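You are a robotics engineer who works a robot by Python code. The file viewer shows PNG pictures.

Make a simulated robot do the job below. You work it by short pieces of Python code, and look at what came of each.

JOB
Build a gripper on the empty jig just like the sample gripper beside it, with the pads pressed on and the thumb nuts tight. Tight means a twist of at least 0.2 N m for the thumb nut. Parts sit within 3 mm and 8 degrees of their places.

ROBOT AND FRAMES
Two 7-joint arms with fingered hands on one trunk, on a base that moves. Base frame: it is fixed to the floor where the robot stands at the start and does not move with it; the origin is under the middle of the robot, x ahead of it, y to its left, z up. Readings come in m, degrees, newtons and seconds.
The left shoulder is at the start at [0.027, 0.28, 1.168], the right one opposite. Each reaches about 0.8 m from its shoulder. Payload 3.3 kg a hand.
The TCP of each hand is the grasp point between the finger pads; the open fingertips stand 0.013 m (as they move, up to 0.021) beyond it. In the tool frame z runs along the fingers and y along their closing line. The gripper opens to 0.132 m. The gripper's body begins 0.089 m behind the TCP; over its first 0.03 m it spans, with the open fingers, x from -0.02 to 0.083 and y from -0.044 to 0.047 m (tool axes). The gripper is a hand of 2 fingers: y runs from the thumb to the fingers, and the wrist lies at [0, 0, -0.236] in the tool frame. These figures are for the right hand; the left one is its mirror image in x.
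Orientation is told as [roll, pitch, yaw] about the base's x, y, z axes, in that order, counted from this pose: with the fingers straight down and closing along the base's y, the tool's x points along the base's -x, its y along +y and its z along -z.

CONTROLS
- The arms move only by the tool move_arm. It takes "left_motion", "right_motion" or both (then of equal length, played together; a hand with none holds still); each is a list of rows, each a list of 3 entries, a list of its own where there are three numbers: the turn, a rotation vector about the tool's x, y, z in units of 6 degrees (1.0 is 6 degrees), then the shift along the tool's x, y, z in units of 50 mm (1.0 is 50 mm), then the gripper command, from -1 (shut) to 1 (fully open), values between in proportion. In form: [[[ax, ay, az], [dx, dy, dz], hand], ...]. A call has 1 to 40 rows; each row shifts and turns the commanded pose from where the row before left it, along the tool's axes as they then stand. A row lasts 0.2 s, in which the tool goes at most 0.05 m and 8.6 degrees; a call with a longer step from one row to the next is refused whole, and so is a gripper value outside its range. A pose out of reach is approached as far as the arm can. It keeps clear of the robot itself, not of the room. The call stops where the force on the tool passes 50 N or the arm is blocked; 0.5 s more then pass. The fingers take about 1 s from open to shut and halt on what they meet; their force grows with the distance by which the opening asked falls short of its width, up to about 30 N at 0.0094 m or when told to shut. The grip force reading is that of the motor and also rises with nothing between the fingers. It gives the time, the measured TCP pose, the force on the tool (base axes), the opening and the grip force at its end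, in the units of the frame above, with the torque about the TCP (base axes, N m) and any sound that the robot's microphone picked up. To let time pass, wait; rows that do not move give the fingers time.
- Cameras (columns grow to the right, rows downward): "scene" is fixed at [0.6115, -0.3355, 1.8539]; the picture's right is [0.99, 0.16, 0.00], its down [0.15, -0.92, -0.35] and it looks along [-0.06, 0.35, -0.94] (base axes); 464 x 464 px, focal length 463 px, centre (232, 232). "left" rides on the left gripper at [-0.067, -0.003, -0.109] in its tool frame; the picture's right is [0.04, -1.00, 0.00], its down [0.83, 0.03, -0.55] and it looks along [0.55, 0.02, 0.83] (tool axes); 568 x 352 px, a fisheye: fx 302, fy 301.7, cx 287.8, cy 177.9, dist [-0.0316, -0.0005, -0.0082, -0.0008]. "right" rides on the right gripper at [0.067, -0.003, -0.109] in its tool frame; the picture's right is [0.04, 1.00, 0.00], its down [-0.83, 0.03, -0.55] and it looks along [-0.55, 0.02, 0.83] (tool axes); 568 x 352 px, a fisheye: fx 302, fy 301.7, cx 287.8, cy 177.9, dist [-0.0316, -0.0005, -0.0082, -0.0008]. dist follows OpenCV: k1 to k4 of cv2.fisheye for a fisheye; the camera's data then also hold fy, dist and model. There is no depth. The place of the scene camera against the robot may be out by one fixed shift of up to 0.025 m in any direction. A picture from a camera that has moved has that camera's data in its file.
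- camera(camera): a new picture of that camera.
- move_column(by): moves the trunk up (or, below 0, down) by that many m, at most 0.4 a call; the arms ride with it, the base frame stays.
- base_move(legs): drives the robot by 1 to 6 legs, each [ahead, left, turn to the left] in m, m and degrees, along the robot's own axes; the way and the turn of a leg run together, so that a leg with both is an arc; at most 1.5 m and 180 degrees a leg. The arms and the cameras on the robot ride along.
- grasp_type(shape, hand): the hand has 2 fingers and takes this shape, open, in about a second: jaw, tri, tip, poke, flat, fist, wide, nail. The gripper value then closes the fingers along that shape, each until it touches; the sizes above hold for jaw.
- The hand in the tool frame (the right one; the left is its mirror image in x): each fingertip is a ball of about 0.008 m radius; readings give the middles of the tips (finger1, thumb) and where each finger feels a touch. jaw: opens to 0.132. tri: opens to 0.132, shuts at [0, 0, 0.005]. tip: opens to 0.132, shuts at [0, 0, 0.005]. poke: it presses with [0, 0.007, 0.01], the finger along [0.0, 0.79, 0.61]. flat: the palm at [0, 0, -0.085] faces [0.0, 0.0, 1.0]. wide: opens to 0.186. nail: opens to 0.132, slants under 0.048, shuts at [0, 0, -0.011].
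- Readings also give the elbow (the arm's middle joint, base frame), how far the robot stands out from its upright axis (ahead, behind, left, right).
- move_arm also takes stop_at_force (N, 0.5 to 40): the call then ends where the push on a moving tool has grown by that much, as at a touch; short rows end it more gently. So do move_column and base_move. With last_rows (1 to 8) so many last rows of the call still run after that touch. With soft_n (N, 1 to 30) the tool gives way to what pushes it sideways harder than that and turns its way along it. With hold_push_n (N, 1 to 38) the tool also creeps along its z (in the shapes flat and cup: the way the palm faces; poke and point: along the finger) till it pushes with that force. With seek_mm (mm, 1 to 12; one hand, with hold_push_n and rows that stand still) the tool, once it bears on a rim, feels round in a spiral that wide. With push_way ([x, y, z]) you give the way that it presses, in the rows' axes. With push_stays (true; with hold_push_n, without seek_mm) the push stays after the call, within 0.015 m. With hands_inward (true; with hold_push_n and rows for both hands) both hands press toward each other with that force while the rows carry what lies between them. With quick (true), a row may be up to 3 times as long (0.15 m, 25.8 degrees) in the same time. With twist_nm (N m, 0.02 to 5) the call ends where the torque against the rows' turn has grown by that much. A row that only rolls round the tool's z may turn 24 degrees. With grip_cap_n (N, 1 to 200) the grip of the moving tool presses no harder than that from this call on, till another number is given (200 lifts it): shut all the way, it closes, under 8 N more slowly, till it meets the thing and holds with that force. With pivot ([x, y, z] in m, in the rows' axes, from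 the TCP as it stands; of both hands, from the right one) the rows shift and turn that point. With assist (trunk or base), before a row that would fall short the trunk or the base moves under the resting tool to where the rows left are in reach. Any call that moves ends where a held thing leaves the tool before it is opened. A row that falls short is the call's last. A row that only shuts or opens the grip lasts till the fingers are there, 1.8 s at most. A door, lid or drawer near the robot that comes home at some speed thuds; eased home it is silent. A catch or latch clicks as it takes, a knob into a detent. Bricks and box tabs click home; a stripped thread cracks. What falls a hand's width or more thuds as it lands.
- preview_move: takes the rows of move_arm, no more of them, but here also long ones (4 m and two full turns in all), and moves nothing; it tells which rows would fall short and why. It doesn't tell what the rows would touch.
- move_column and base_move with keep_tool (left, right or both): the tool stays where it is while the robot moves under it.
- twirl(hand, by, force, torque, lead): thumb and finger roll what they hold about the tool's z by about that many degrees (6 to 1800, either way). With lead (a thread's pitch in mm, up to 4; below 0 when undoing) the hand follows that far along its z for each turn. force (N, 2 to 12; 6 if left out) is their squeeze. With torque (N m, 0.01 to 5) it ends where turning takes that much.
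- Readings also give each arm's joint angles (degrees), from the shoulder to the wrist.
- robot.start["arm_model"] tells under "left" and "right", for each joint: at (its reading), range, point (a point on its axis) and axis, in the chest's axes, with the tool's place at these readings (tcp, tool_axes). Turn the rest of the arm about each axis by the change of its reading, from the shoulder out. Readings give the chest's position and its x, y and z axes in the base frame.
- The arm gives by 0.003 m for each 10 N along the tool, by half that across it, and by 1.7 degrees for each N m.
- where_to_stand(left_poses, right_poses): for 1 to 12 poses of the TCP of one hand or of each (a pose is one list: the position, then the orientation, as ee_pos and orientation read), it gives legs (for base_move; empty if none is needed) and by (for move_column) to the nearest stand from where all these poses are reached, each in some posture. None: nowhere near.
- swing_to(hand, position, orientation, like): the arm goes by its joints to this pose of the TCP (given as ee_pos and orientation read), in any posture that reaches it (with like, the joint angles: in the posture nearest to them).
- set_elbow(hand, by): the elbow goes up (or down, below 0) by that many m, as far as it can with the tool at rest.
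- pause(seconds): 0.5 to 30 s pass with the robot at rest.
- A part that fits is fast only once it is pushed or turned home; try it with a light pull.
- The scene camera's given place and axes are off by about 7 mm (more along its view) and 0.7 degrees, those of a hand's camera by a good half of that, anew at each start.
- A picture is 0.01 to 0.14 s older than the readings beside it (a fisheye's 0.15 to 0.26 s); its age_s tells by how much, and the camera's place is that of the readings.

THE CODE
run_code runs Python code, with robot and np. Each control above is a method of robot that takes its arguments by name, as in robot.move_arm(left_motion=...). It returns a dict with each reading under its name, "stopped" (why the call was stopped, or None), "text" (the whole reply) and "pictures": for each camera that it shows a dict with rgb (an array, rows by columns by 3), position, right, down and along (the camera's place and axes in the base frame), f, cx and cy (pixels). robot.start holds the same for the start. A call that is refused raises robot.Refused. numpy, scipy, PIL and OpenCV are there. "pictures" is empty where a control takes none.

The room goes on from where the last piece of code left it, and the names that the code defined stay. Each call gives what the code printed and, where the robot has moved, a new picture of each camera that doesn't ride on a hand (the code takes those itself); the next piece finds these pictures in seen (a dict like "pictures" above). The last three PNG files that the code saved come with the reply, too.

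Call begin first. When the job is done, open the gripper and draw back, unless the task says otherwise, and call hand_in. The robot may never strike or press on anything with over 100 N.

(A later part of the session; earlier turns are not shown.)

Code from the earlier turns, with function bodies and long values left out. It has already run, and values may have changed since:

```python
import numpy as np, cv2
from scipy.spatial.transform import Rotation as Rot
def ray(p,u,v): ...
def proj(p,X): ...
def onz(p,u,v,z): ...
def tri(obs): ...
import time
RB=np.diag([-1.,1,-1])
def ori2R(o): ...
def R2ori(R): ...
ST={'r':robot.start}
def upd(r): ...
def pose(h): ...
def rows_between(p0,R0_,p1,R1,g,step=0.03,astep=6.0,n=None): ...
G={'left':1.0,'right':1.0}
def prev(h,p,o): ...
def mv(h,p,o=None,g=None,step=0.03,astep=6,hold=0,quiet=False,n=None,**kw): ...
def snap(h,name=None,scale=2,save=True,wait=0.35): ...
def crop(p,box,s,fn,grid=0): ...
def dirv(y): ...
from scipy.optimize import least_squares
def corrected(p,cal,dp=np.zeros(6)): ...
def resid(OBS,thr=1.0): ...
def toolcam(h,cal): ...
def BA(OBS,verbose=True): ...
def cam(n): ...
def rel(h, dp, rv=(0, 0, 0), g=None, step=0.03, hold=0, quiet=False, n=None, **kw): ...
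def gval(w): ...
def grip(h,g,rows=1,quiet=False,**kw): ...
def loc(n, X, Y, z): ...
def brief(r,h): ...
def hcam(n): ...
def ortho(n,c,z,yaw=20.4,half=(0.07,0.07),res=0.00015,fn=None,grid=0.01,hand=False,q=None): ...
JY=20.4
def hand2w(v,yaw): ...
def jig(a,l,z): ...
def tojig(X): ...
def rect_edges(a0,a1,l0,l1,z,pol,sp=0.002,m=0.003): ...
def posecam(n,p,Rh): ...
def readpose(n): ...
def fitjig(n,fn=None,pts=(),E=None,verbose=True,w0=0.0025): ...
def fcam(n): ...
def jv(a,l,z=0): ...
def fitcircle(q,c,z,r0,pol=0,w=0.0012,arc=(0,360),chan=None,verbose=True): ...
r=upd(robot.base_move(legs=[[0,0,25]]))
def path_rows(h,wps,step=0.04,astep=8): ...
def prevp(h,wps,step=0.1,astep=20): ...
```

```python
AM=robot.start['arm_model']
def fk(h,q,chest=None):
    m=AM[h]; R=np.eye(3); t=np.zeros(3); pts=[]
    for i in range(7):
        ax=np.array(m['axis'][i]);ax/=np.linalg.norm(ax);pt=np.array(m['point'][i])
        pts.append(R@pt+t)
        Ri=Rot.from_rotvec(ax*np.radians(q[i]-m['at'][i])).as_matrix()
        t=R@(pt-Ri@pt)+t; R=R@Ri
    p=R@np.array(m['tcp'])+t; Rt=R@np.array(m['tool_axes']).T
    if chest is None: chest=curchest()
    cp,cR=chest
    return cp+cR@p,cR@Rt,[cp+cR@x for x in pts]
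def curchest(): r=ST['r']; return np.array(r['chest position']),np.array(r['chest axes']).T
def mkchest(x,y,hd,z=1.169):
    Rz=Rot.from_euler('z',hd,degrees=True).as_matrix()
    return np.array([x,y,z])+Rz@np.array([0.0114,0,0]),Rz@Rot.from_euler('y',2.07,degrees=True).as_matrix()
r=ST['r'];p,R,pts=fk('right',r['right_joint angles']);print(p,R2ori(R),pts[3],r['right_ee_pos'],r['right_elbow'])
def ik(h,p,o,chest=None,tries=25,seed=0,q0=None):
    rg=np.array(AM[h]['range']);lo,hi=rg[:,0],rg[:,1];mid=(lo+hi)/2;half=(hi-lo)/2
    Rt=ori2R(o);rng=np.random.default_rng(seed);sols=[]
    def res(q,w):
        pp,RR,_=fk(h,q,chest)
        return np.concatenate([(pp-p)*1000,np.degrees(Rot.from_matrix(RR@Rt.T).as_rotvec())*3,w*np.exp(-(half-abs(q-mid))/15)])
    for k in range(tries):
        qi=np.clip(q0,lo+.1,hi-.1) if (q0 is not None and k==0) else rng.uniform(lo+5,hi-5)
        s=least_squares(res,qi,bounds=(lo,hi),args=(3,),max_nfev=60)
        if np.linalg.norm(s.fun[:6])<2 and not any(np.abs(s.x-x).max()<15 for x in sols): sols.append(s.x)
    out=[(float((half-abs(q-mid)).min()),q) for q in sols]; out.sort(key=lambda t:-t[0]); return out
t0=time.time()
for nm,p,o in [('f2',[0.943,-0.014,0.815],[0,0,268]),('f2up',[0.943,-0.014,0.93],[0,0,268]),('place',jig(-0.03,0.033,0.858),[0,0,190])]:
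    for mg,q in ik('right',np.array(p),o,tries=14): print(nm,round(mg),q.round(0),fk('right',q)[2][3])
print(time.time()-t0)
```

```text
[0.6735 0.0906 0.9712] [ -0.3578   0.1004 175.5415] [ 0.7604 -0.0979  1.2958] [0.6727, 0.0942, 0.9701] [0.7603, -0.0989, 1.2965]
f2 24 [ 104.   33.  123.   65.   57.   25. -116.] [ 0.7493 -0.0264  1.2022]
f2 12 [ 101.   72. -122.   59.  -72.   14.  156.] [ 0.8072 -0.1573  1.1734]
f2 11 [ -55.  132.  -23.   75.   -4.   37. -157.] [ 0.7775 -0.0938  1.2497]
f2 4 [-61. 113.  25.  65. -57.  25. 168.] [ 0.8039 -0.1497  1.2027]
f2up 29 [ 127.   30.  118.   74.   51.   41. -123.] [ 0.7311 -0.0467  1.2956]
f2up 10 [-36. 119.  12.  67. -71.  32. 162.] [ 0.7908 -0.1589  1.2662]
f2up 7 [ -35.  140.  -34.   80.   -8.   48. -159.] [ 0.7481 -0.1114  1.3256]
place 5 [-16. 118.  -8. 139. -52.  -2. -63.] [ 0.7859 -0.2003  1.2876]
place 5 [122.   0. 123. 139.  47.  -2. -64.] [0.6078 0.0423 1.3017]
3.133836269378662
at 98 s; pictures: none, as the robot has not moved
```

```python
def ik6(h,p,chest,q0,o=(0,0,0)):
    rg=np.array(AM[h]['range']);lo,hi=rg[:,0].copy(),rg[:,1].copy();lo[6],hi[6]=-720,720;mid=(lo+hi)/2;half=(hi-lo)/2
    Rt=ori2R(o)
    def res(q):
        pp,RR,_=fk(h,q,chest)
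        return np.concatenate([(pp-p)*1000,np.degrees(Rot.from_matrix(RR@Rt.T).as_rotvec())*3,3*np.exp(-(half-abs(q-mid))/8)])
    best=None
    for j7 in (-120,0,120):
        s=least_squares(res,np.r_[q0[:6],j7],bounds=(lo,hi),max_nfev=50)
        if np.linalg.norm(s.fun[:6])<2: return float((half-abs(s.x-mid)).min()),s.x
    return -1,s.x
KEY={'f2':[0.943,-0.014,0.815],'f2up':[0.943,-0.014,0.92],'jig':jig(-0.03,0.033,0.858),'jigup':jig(-0.03,0.033,0.92),'padpl':jig(-0.085,0.04,0.86),'link':[0.89,0.248,0.81],'linkup':[0.89,0.248,0.92],'padB':[0.875,-0.05,0.815],'padA':[0.82,-0.305,0.815],'w1':[0.49,0.149,0.81],'w2':[0.546,0.216,0.81],'n1':[0.54,-0.124,0.815],'n2':[0.44,0.295,0.815]}
print(list(KEY))
for hd in (35,50,65,80,100):
    ch=mkchest(0.238,-0.160,hd)
    for fam,q0 in (('neg',np.array([110,40,-125,80,-70,30,0.])),('pos',np.array([110,25,120,80,55,25,0.]))):
        print(hd,fam,[round(ik6('right',np.array(v),ch,q0)[0]) for v in KEY.values()])
```

```text
['f2', 'f2up', 'jig', 'jigup', 'padpl', 'link', 'linkup', 'padB', 'padA', 'w1', 'w2', 'n1', 'n2']
35 neg [-1, -1, 23, 21, 24, -1, -1, -1, 18, -1, -1, 18, -1]
35 pos [-1, -1, -1, -1, -1, -1, -1, -1, 20, -1, -1, -1, -1]
50 neg [-1, -1, 20, 18, 21, -1, -1, 19, 8, 4, -1, 2, -1]
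50 pos [-1, -1, 0, 0, -1, -1, -1, 21, 28, -1, -1, -1, -1]
65 neg [16, 6, 13, 9, 4, -1, -1, 17, 29, 25, 20, -1, -1]
65 pos [18, 19, 11, 11, 4, -1, -1, 25, 28, -1, -1, -1, -1]
80 neg [12, -1, -1, -1, -1, -1, -1, 21, 20, 24, 23, -1, 18]
80 pos [27, 33, 2, 0, -1, -1, -1, 30, 30, -1, -1, -1, -1]
100 neg [31, 20, -1, -1, -1, 16, 0, 19, -1, 8, 19, -1, 22]
100 pos [36, 25, -1, -1, -1, 16, 26, 35, 12, -1, 8, -1, 0]
at 98 s; pictures: none, as the robot has not moved
```

```python
def base(legs,**kw):
    r=upd(robot.base_move(legs=legs,**kw)); print('base',r['robot x, y, heading'],'chest',r['chest position'],'R',r['right_ee_pos'],r['right_orientation'],r['right_joint angles'],'stopped',r['stopped']); return r
def col(by,**kw):
    r=upd(robot.move_column(by=by,**kw)); print('col chest',r['chest position'],'R',r['right_ee_pos'],r['right_orientation'],r['right_joint angles'],'stopped',r['stopped']); return r
col(0.08); base([[0,0,-8]])
prevp('right',[([0.75,0.03,0.94],[0,0,200]),([0.943,-0.014,0.93],[0,0,230]),([0.943,-0.014,0.93],[0,0,268]),([0.943,-0.014,0.895],[0,0,268])],0.05,10)
prevp('right',[([0.75,0.03,0.94],[0,0,88]),([0.943,-0.014,0.93],[0,0,0]),([0.943,-0.014,0.93],[0,0,-92]),([0.943,-0.014,0.895],[0,0,-92])],0.05,10)
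```

```text
col chest [0.2409, -0.153, 1.2508] R [0.6724, 0.0939, 1.0505] [-0.1, 0.2, 175.4] [127.9, 51.2, -117.3, 113.2, -83.6, 21.3, -42.2] stopped None
base [0.2387, -0.1621, 67.4] chest [0.2413, -0.1533, 1.2508] R [0.7052, 0.0314, 1.0503] [-0.3, 0.1, 167.4] [128.0, 51.2, -117.3, 113.1, -83.7, 21.4, -42.2] stopped None
13 rows: right hand would fall short: row 11, 12, 13 (row 11: joint 3, 7 at its end (1 is at the shoulder); short by 0.002 m and 12.0 degrees; another posture of the arm reaches the last pose; with assist the robot looks for a place from which the rows are in reach)
28 rows: every row is in reach
at 100 s; pictures: scene
```

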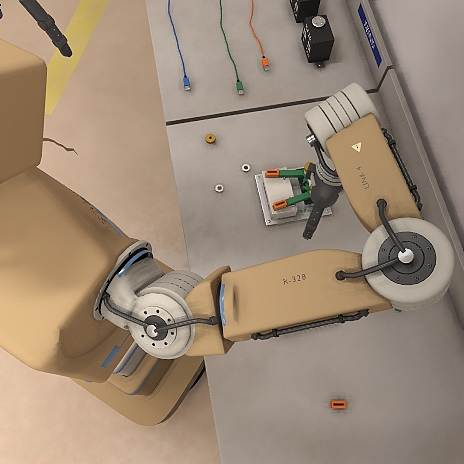

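```python
def mvp(h,wps,step=0.03,astep=7,quiet=False,check=True,**kw):
    if check:
        rows=path_rows(h,wps,0.06,15); t=robot.preview_move(**{h+'_motion':rows[:40]})['text'].split('\n')[0]
        if 'every row' not in t: print('NOT MOVED:',len(rows),t); return None
    rows=path_rows(h,wps,step,astep)
    for i in range(0,len(rows),40):
        r=upd(robot.move_arm(**{h+'_motion':rows[i:i+40]},**kw))
        if r['stopped']: break
    if not quiet or r['stopped']: brief(r,h); print(r[h+'_joint angles'])
    return r
G['right']=gval(0.03)
r=mvp('right',[([0.76,0.02,0.95],[0,0,88]),([0.86,0.0,0.94],[0,0,0]),([0.92,-0.014,0.93],[0,0,-80]),([0.943,-0.014,0.92],[0,0,-92])])
snap('right','f2a')
```

```text
t=109.4 pos=[0.9418, -0.0146, 0.9198] ori=[0.1, 0.0, -91.7] F=[-0.5, 0.0, 0.3] T=[0.03, 0.05, -0.01] open=0.0306 ff=0.1 
[95.2, 53.1, -114.2, 40.7, -78.2, 17.2, 148.2]
at 109 s; pictures: scene, f2a.png
```

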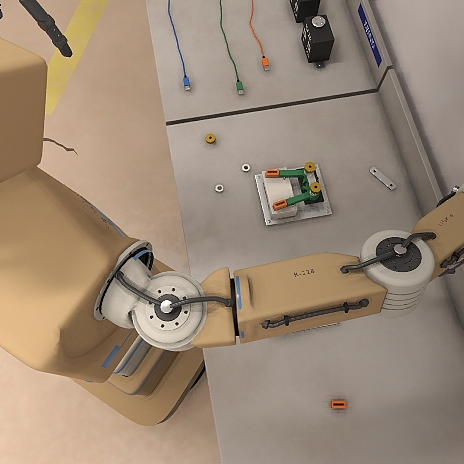

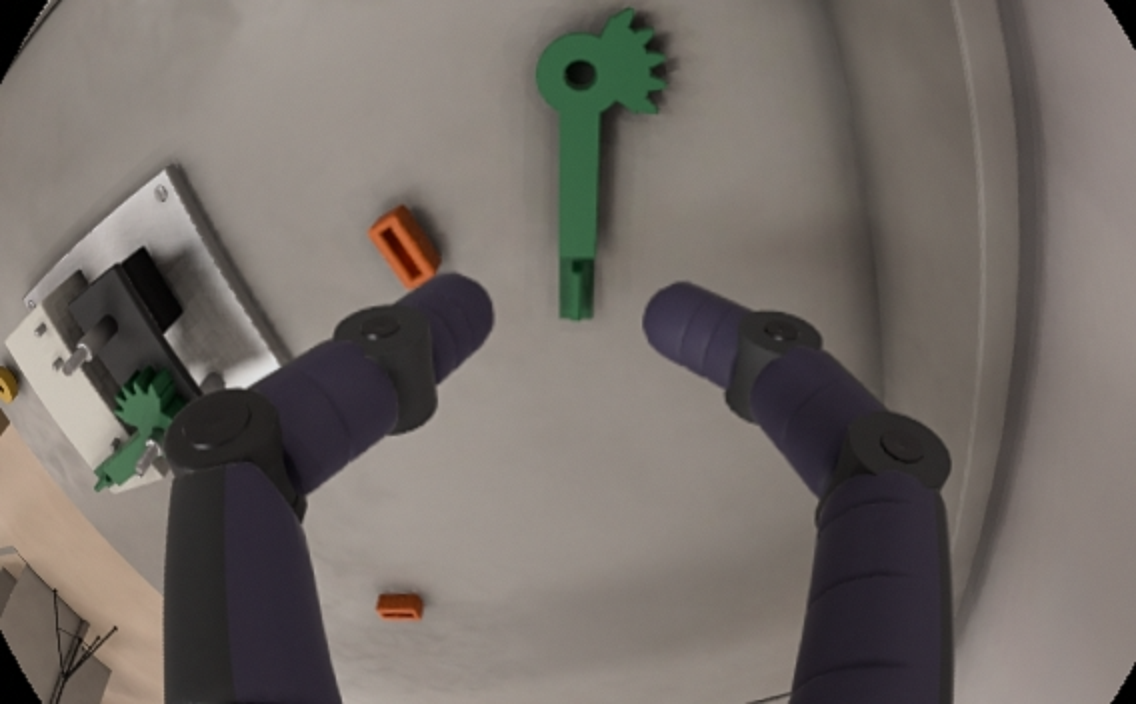

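```python
col(-0.08)
snap('right','f2b')
ortho('f2b',[0,0],0.814-pose('right')[0][2],yaw=0,hand=True,half=(0.07,0.04),res=0.00012,grid=0.005,fn='o1.png');
```

```text
col chest [0.2429, -0.1504, 1.1715] R [0.9421, -0.0151, 0.8402] [0.0, 0.0, -91.8] [91.5, 54.4, -99.3, 37.6, -83.8, 7.4, 143.1] stopped None
at 111 s; pictures: scene, f2b.png, o1.png
```

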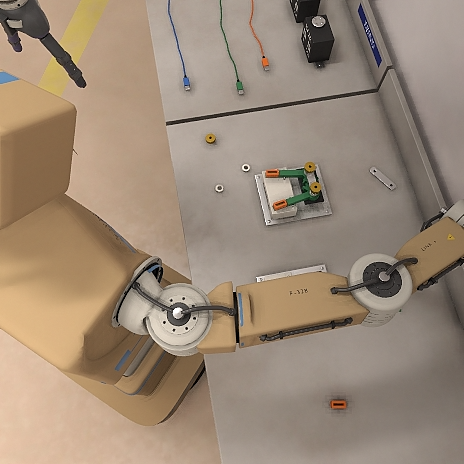

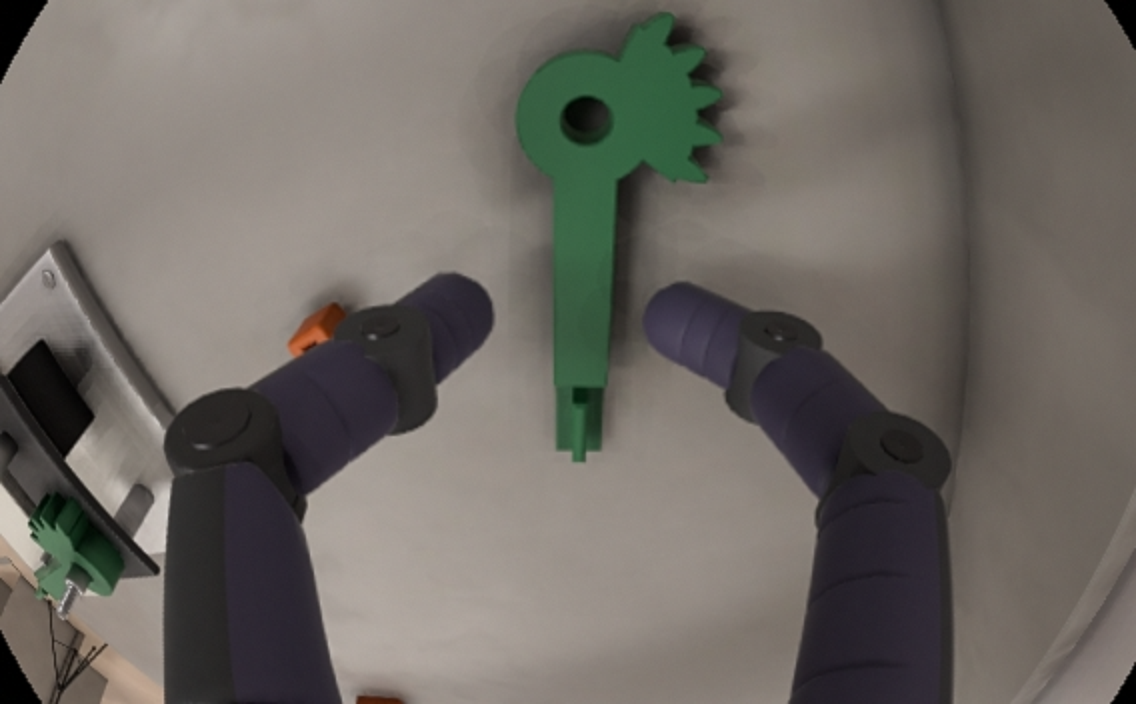

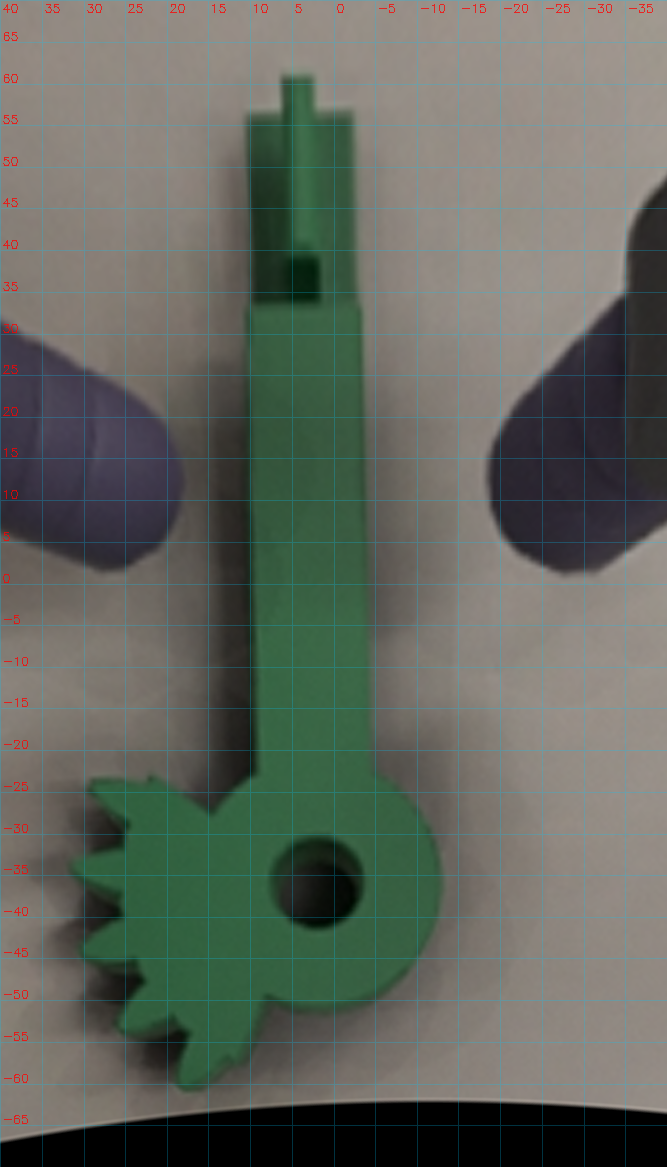

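```python
def yaw(h='right'): return ST['r'][h+'_orientation'][2]
def relh(v,dyaw=0,h='right',**kw): return rel(h,hand2w(v,yaw(h)),rv=(0,0,dyaw),**kw)
r=relh([-0.0038,0.0034,-0.016],1.3,step=0.006); print(r['right_joint angles'])
r=relh([0,0,-0.014],step=0.001,stop_at_force=2); print(r['right_joint angles'])
snap('right','f2c')
ortho('f2c',[0,0],0,yaw=0,hand=True,half=(0.07,0.04),res=0.00012,grid=0.005,fn='o1.png');
```

```text
t=111.9 pos=[0.9454, -0.0112, 0.8234] ori=[0.1, -0.2, -90.7] F=[0.1, 1.0, -0.2] T=[0.0, -0.03, -0.01] open=0.0306 ff=0.2 
[89.9, 51.4, -104.7, 33.4, -79.6, 12.7, 141.8]
t=114.9 pos=[0.9458, -0.011, 0.8157] ori=[0.1, -0.1, -90.7] F=[0.7, 0.1, -0.1] T=[0.0, -0.05, 0.01] open=0.0307 ff=0.1 stopped in row 12 (right hand): the force on the tool changed by as much as was asked; the commanded pose now lies on the row's line, as far along as the tool got
[91.0, 51.6, -111.0, 36.1, -76.1, 16.9, 145.3]
at 115 s; pictures: scene, f2c.png, o1.png
```

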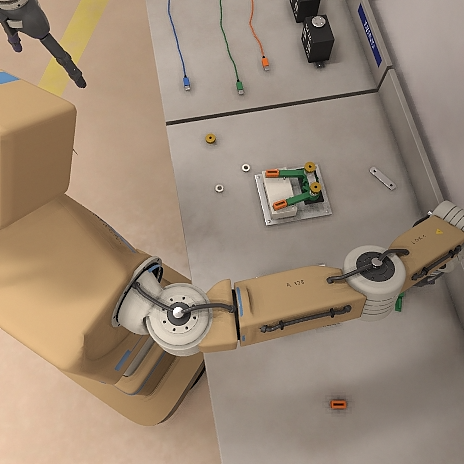

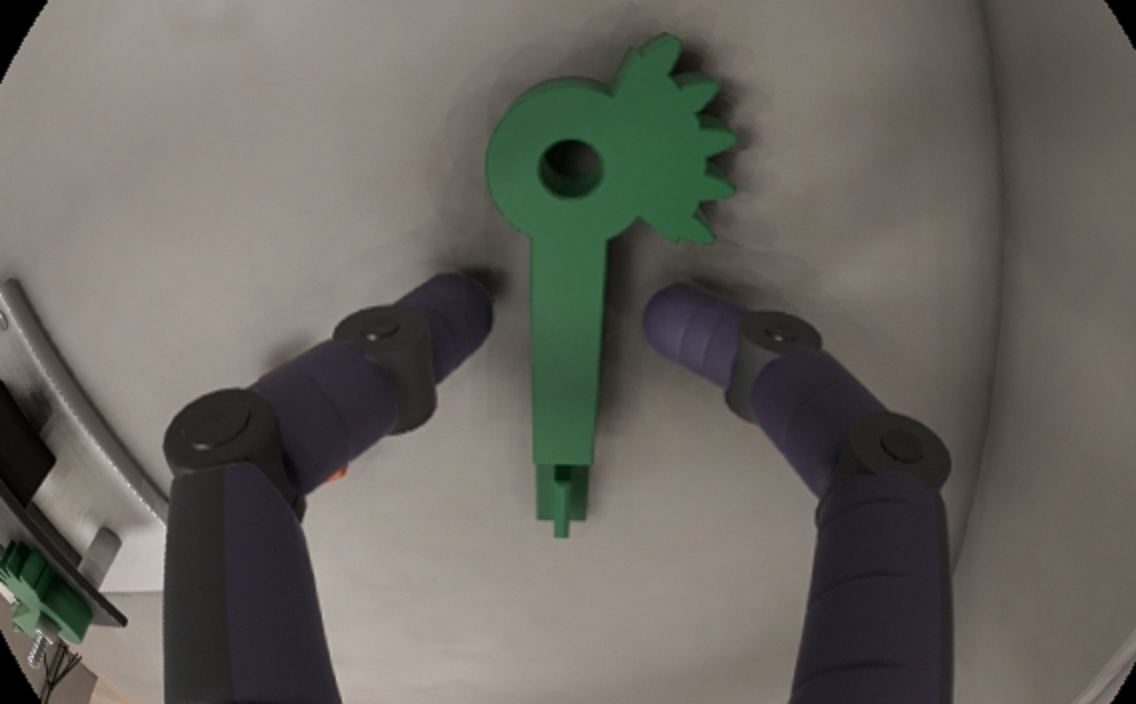

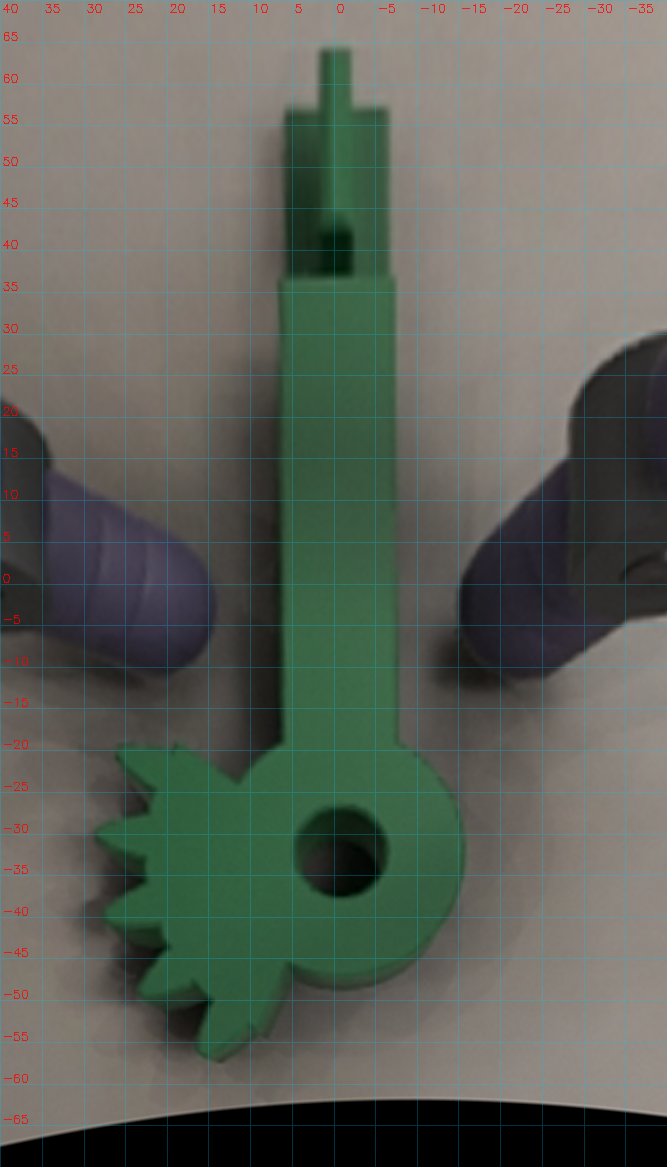

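```python
r=grip('right',gval(0.020),rows=3)
r=grip('right',-1,rows=2,grip_cap_n=6)
r=grip('right',-1,rows=3,grip_cap_n=20)
snap('right','f2d',save=False)
r=rel('right',[0,0,0.018],step=0.006,hold=2)
col(0.10)
snap('right','f2e')
ortho('f2e',[0,0],-0.0013,yaw=0,hand=True,half=(0.07,0.04),res=0.00012,grid=0.005,fn='o1.png');
for n in ['f2d','f2e']: H2,_=fitcircle(hcam(n),[-0.032,-0.001],-0.0013,0.0054,pol=1,chan=(-1,2,-1))
```

```text
t=116.4 pos=[0.946, -0.0115, 0.8159] ori=[0.1, -0.1, -90.7] F=[-0.9, 0.7, 1.3] T=[0.0, 0.03, 0.0] open=0.0211 ff=0.1 right_mean force: [0.05, -0.2, 0.15]|right_touch: [-, [0.0002, -0.0217, 0.0145]]
[[-0.0002, 0.0191, 0.0049], [-0.0003, -0.0191, 0.0054]]
t=117.5 pos=[0.946, -0.0115, 0.8157] ori=[0.1, -0.1, -90.7] F=[-0.2, -0.8, 0.1] T=[0.01, -0.04, 0.02] open=0.0105 ff=6.2 right_mean force: [0.01, -0.03, 0.95]|right_touch: [[-0.0002, 0.0071, 0.005], [-0.0003, -0.007, 0.005]]
[[0.0002, 0.0126, 0.0051], [-0.0009, -0.0131, 0.0036]]
t=118.9 pos=[0.9455, -0.0108, 0.8156] ori=[0.1, -0.1, -90.7] F=[-0.4, 0.4, 0.4] T=[0.03, -0.01, 0.01] open=0.0099 ff=19.9 right_mean force: [-0.15, 0.06, 0.08]|right_touch: [[-0.0004, 0.0082, 0.0047], [-0.0004, -0.0059, 0.0039]]
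[[0.0001, 0.0119, 0.0058], [0.0002, -0.0121, 0.0044]]
t=120.6 pos=[0.9454, -0.0117, 0.8319] ori=[0.1, -0.1, -90.7] F=[-0.3, 0.6, -0.3] T=[0.0, 0.02, -0.01] open=0.0099 ff=19.7 right_mean force: [-0.04, -0.14, -0.51]|right_touch: [[0.0002, 0.0082, 0.0049], [0.0011, -0.0062, 0.0038]]
col chest [0.2422, -0.155, 1.2718] R [0.946, -0.0116, 0.9318] [-0.2, 0.0, -90.8] [87.7, 44.1, -101.9, 15.8, -84.0, 12.8, 131.0] stopped None
circle [-32.39   0.31  -1.3 ] dia 10.81 med 0.06
circle [-32.61   0.3   -1.3 ] dia 10.98 med 0.057
at 122 s; pictures: scene, f2e.png, o1.png
```

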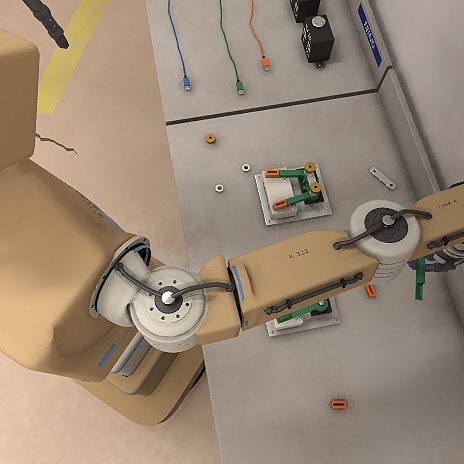

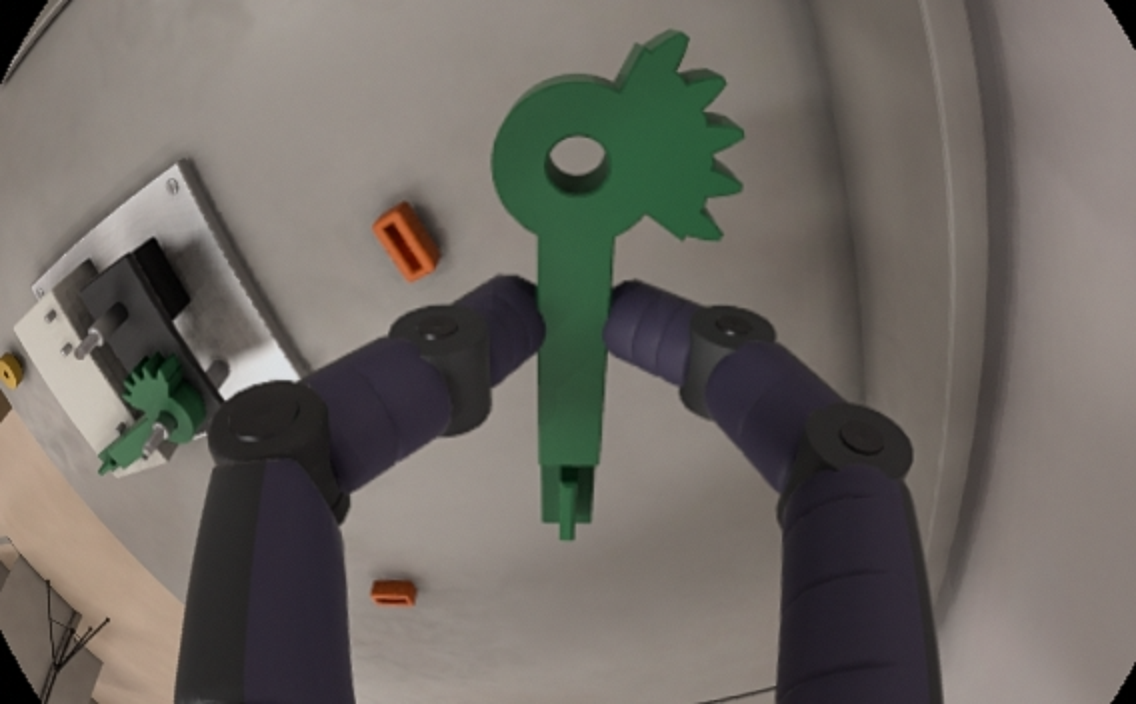

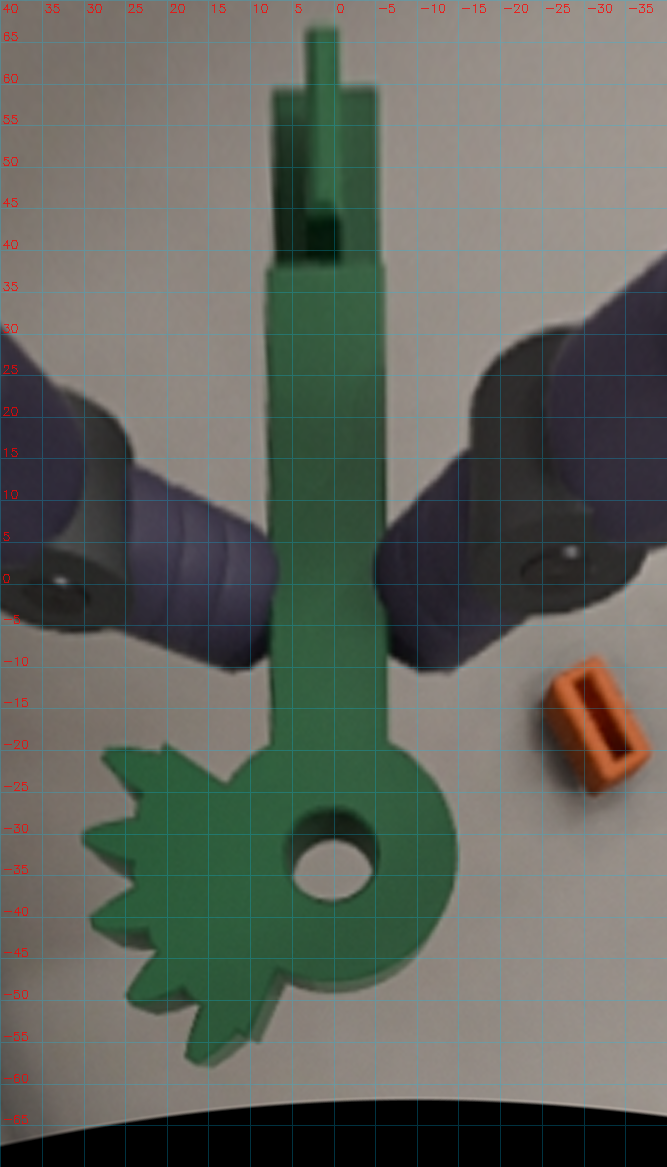

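```python
r=mvp('right',[([0.87,-0.01,0.935],[0,0,-50])])
if r is not None:
    base([[0,0,-20]])
    p=pose('right')[0]
    yL=JY+170-0.65
    H2=np.array([-0.0327,0.0003,-0.0003])
    tL=jig(0,0.027,0.93)-hand2w(H2,yL)
    r=mvp('right',[([0.80,-0.15,0.935],[0,0,20]),([0.76,-0.10,0.935],[0,0,110]),([tL[0],tL[1],0.935],[0,0,yL])])
```

```text
t=124.5 pos=[0.8688, -0.009, 0.936] ori=[0.1, -0.3, -50.1] F=[0.0, -0.7, -0.3] T=[-0.04, 0.01, -0.01] open=0.0098 ff=20.7 right_touch: [[0.0001, 0.0079, 0.0053], [0.0003, -0.0058, 0.0045]]
[101.1, 62.8, -114.0, 77.1, -76.8, 7.5, 132.0]
base [0.2407, -0.1593, 47.9] chest [0.2428, -0.1553, 1.2681] R [0.8829, -0.2319, 0.9353] [0.1, -0.2, -69.9] [101.1, 62.9, -114.0, 77.2, -76.7, 7.5, 132.0] stopped None
t=134.7 pos=[0.7068, -0.0618, 0.9333] ori=[0.2, 0.1, -169.9] F=[-0.8, -0.9, -0.3] T=[0.01, 0.0, -0.01] open=0.0098 ff=20.2 right_touch: [[0.0005, 0.008, 0.0049], [0.0, -0.0062, 0.0044]]
[108.3, 34.5, -124.6, 104.8, -63.0, 7.8, -74.1]
at 135 s; pictures: scene
```

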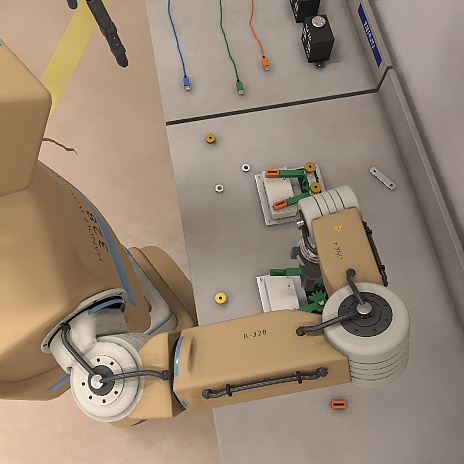

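```python
r=mvp('right',[([tL[0],tL[1],0.902],[0,0,yL])],step=0.01)
prevp('right',[([tL[0],tL[1],0.855],[0,0,yL])],0.01)
def check(n,Hh,r0=0.0054,tgt=(0,0.027),fn=None,chan=(-1,2,-1),pol=1):
    snap('right',n); p,Rh=fitjig(n,fn); c,_=fitcircle(hcam(n),Hh,Hh[2],r0,pol=pol,chan=chan)
    X=tojig(p+Rh@c); e=np.array(tgt)-X[:2]; print('hole in jig',(X*1e3).round(2),'need',(e*1e3).round(2),'hand yaw in jig',round((R2ori(Rh@RB)[2]-JY)%360,2)); return c,e
H2,e=check('b1',H2,fn='o1.png')
```

```text
t=135.9 pos=[0.7084, -0.0634, 0.9025] ori=[-0.2, -0.1, -170.1] F=[0.1, 0.0, 0.0] T=[0.0, -0.01, -0.01] open=0.0098 ff=20.0 right_touch: [[-0.0001, 0.0084, 0.0051], [0.0001, -0.0059, 0.0041]]
[103.8, 34.3, -125.7, 102.4, -60.0, 4.7, -75.9]
5 rows: every row is in reach
b1 n 117 med px 0.18 corr mm [-0.72  0.29  0.89] deg [-0.02  0.01  0.  ] | TCP in jig [-33.41  31.84 903.83] ori [  -0.18   -0.19 -170.23]
circle [-33.09   0.64  -0.3 ] dia 10.72 med 0.059
hole in jig [ -1.    25.12 903.42] need [1.   1.88] hand yaw in jig 169.37
at 136 s; pictures: scene, b1.png, o1.png
```

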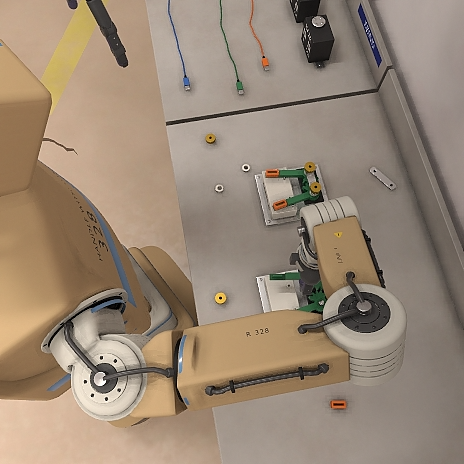

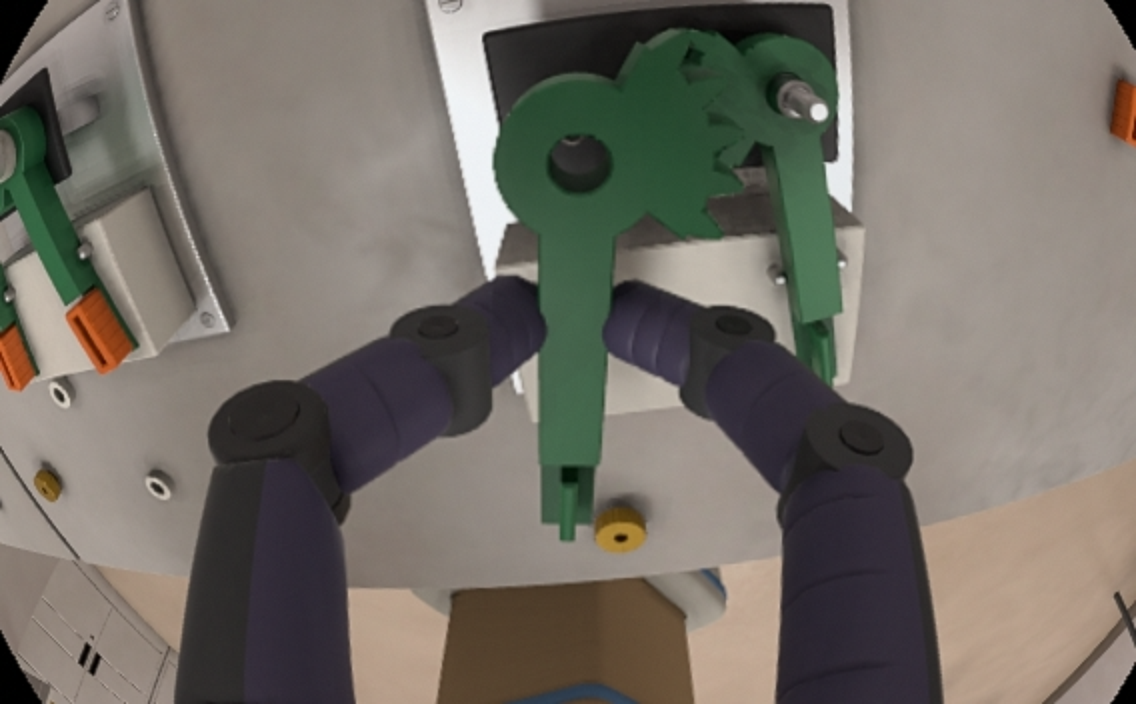

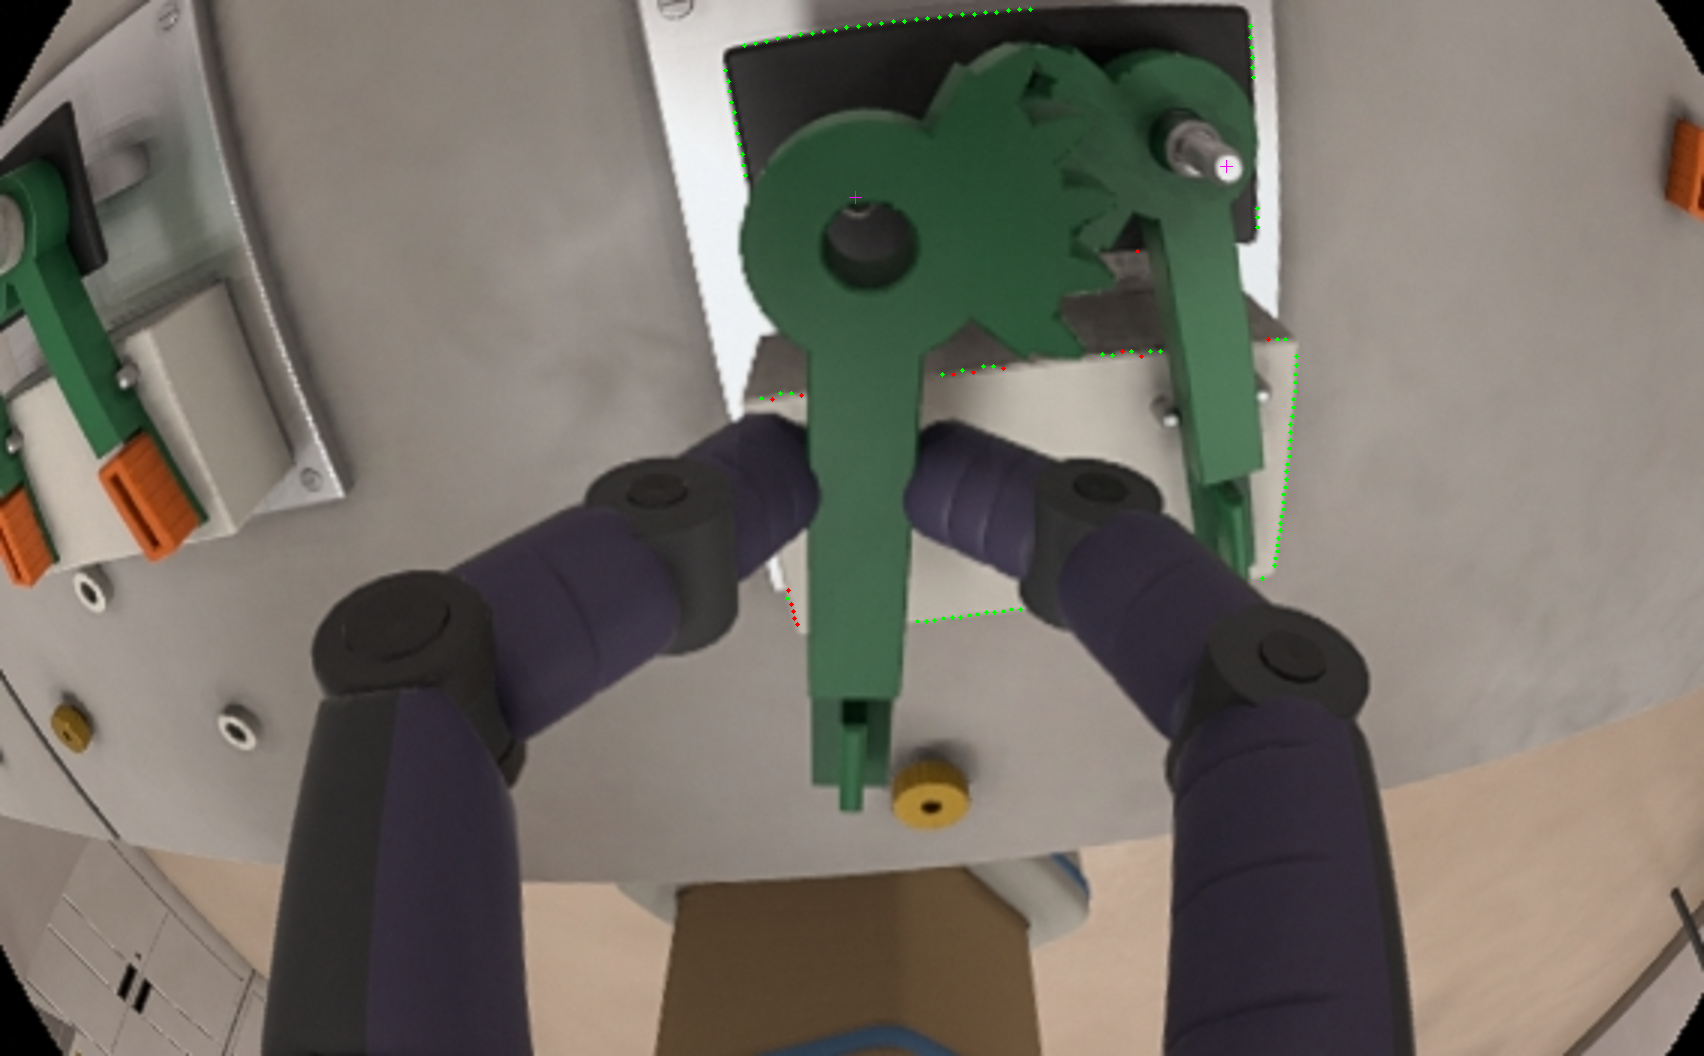

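```python
r=rel('right',jv(e[0],e[1],-0.005),hold=1)
r=rel('right',jv(0,0,-0.016),step=0.002,stop_at_force=3)
H2,e=check('b2',H2)
ortho('b2',[0,0],-0.0005,yaw=0,hand=True,half=(0.07,0.04),res=0.00012,grid=0.005,fn='o1.png')
ortho('b2',H2,-0.0005,yaw=0,hand=True,half=(0.015,0.015),res=0.00004,grid=0.005,fn='o2.png');
```

```text
t=136.4 pos=[0.7092, -0.0619, 0.8993] ori=[-0.2, -0.1, -170.1] F=[-0.1, 0.4, -0.3] T=[0.03, 0.04, -0.05] open=0.0098 ff=19.8 right_touch: [[0.0002, 0.0077, 0.0049], [-0.0003, -0.0063, 0.0046]]
t=138.5 pos=[0.7101, -0.0595, 0.8818] ori=[-0.2, -0.1, -170.1] F=[-0.9, 0.1, -0.2] T=[0.0, 0.01, -0.02] open=0.0098 ff=20.0 right_touch: [[-0.0004, 0.008, 0.0055], [-0.0001, -0.0059, 0.0043]]
b2 n 137 med px 0.19 corr mm [-1.62 -0.35 -0.42] deg [-0.01  0.02 -0.07] | TCP in jig [-31.35  34.15 881.25] ori [  -0.18   -0.14 -170.25]
circle [-33.06   0.63  -0.3 ] dia 10.81 med 0.051
hole in jig [  1.02  27.42 880.87] need [-1.02 -0.42] hand yaw in jig 169.35
at 139 s; pictures: scene, b2.png, o1.png, o2.png
```

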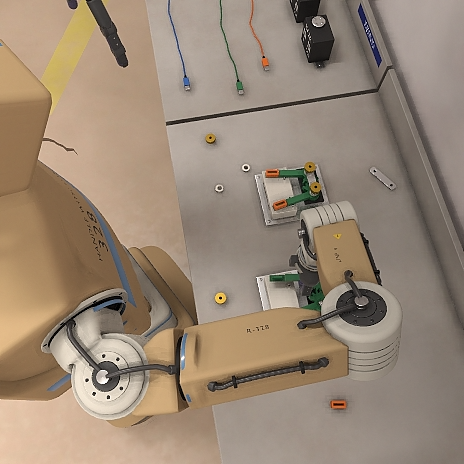

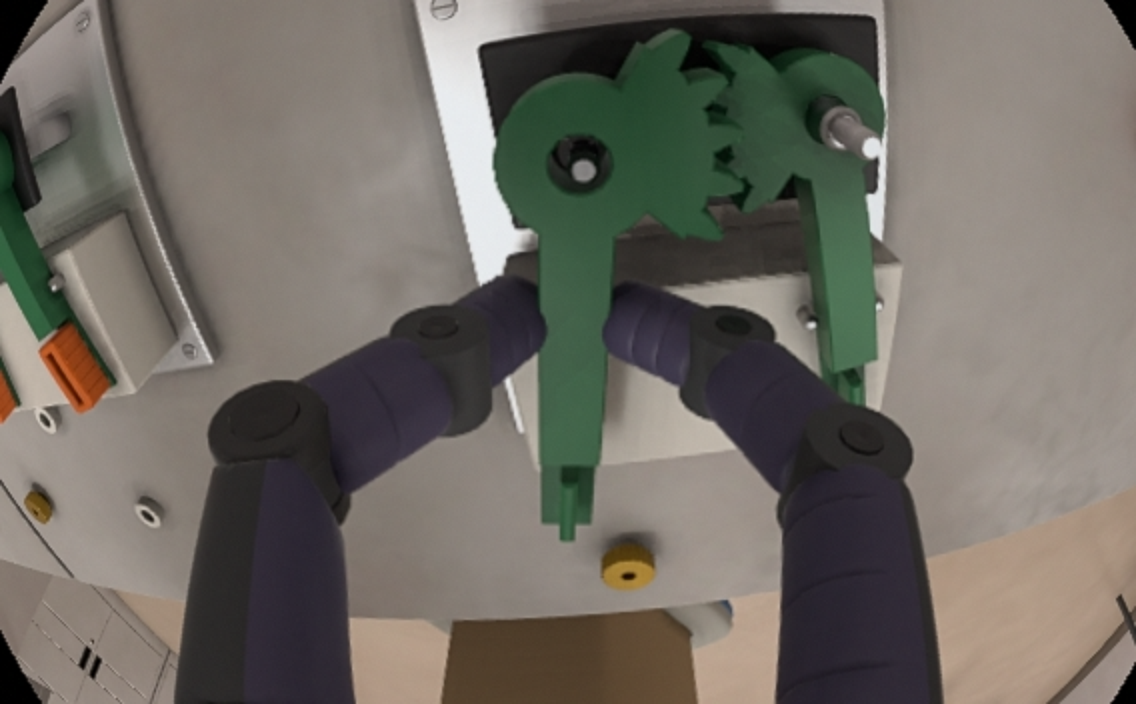

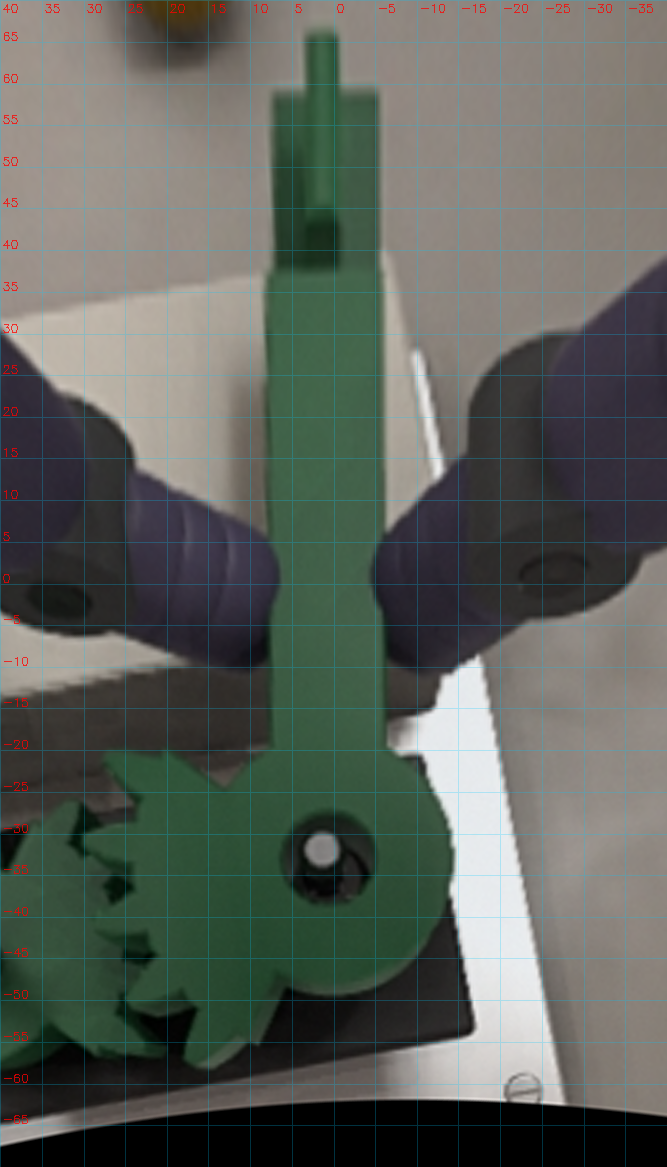

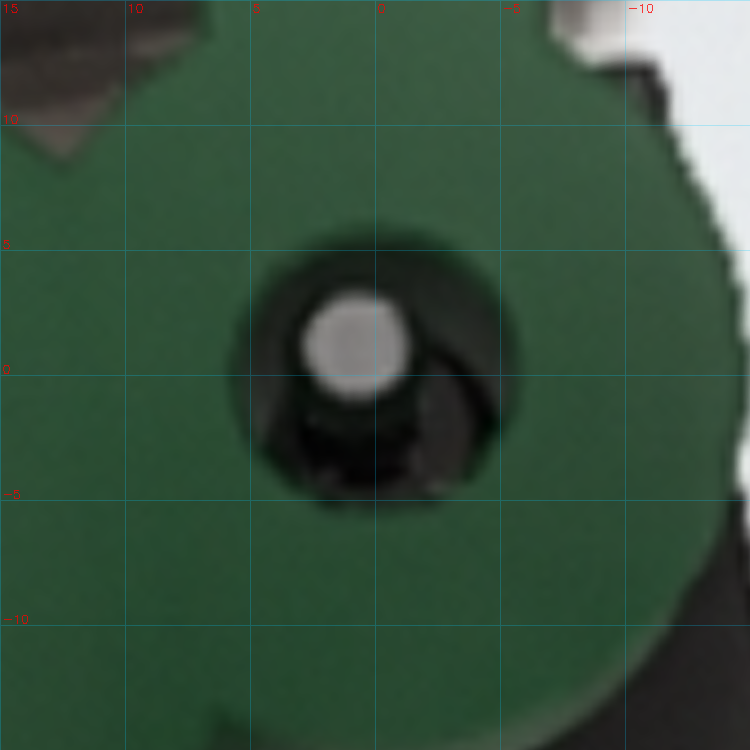

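```python
r=relh([0.0012,0.0010,-0.001],0.6,hold=1)
H2,e=check('b3',H2)
r=relh([0,0,-0.008],step=0.001,stop_at_force=4)
H2,e=check('b4',H2)
ortho('b4',jig(0,0,0),0.8568,half=(0.03,0.04),res=0.00008,fn='o1.png',q=fcam('b4'));
```

```text
t=139.1 pos=[0.7079, -0.0609, 0.8809] ori=[-0.3, -0.2, -169.7] F=[0.0, 0.4, -0.3] T=[-0.06, -0.04, 0.02] open=0.0098 ff=19.9 right_touch: [[-0.0001, 0.0083, 0.0058], [-0.0002, -0.0065, 0.0039]]
b3 n 139 med px 0.27 corr mm [-0.02 -1.21 -2.56] deg [ 0.02 -0.01 -0.16] | TCP in jig [-33.53  33.24 878.41] ori [  -0.3    -0.19 -169.91]
circle [-32.97   0.66  -0.3 ] dia 10.9 med 0.055
hole in jig [ -1.21  26.69 877.99] need [1.21 0.31] hand yaw in jig 169.69
t=141.4 pos=[0.7074, -0.0623, 0.8723] ori=[-0.3, -0.2, -169.7] F=[-0.5, -0.9, 0.5] T=[0.01, -0.01, -0.01] open=0.01 ff=19.8 right_touch: [[0.0001, 0.0072, 0.0046], [-0.0005, -0.0067, 0.0042]]
b4 n 143 med px 0.2 corr mm [ 0.06  0.11 -1.32] deg [ 0.    0.01 -0.03] | TCP in jig [-32.75  33.36 871.56] ori [  -0.25   -0.22 -169.77]
circle [-33.1    0.56  -0.3 ] dia 10.85 med 0.095
hole in jig [ -0.27  26.97 871.13] need [0.27 0.03] hand yaw in jig 169.83
at 141 s; pictures: scene, b3.png, b4.png, o1.png
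```

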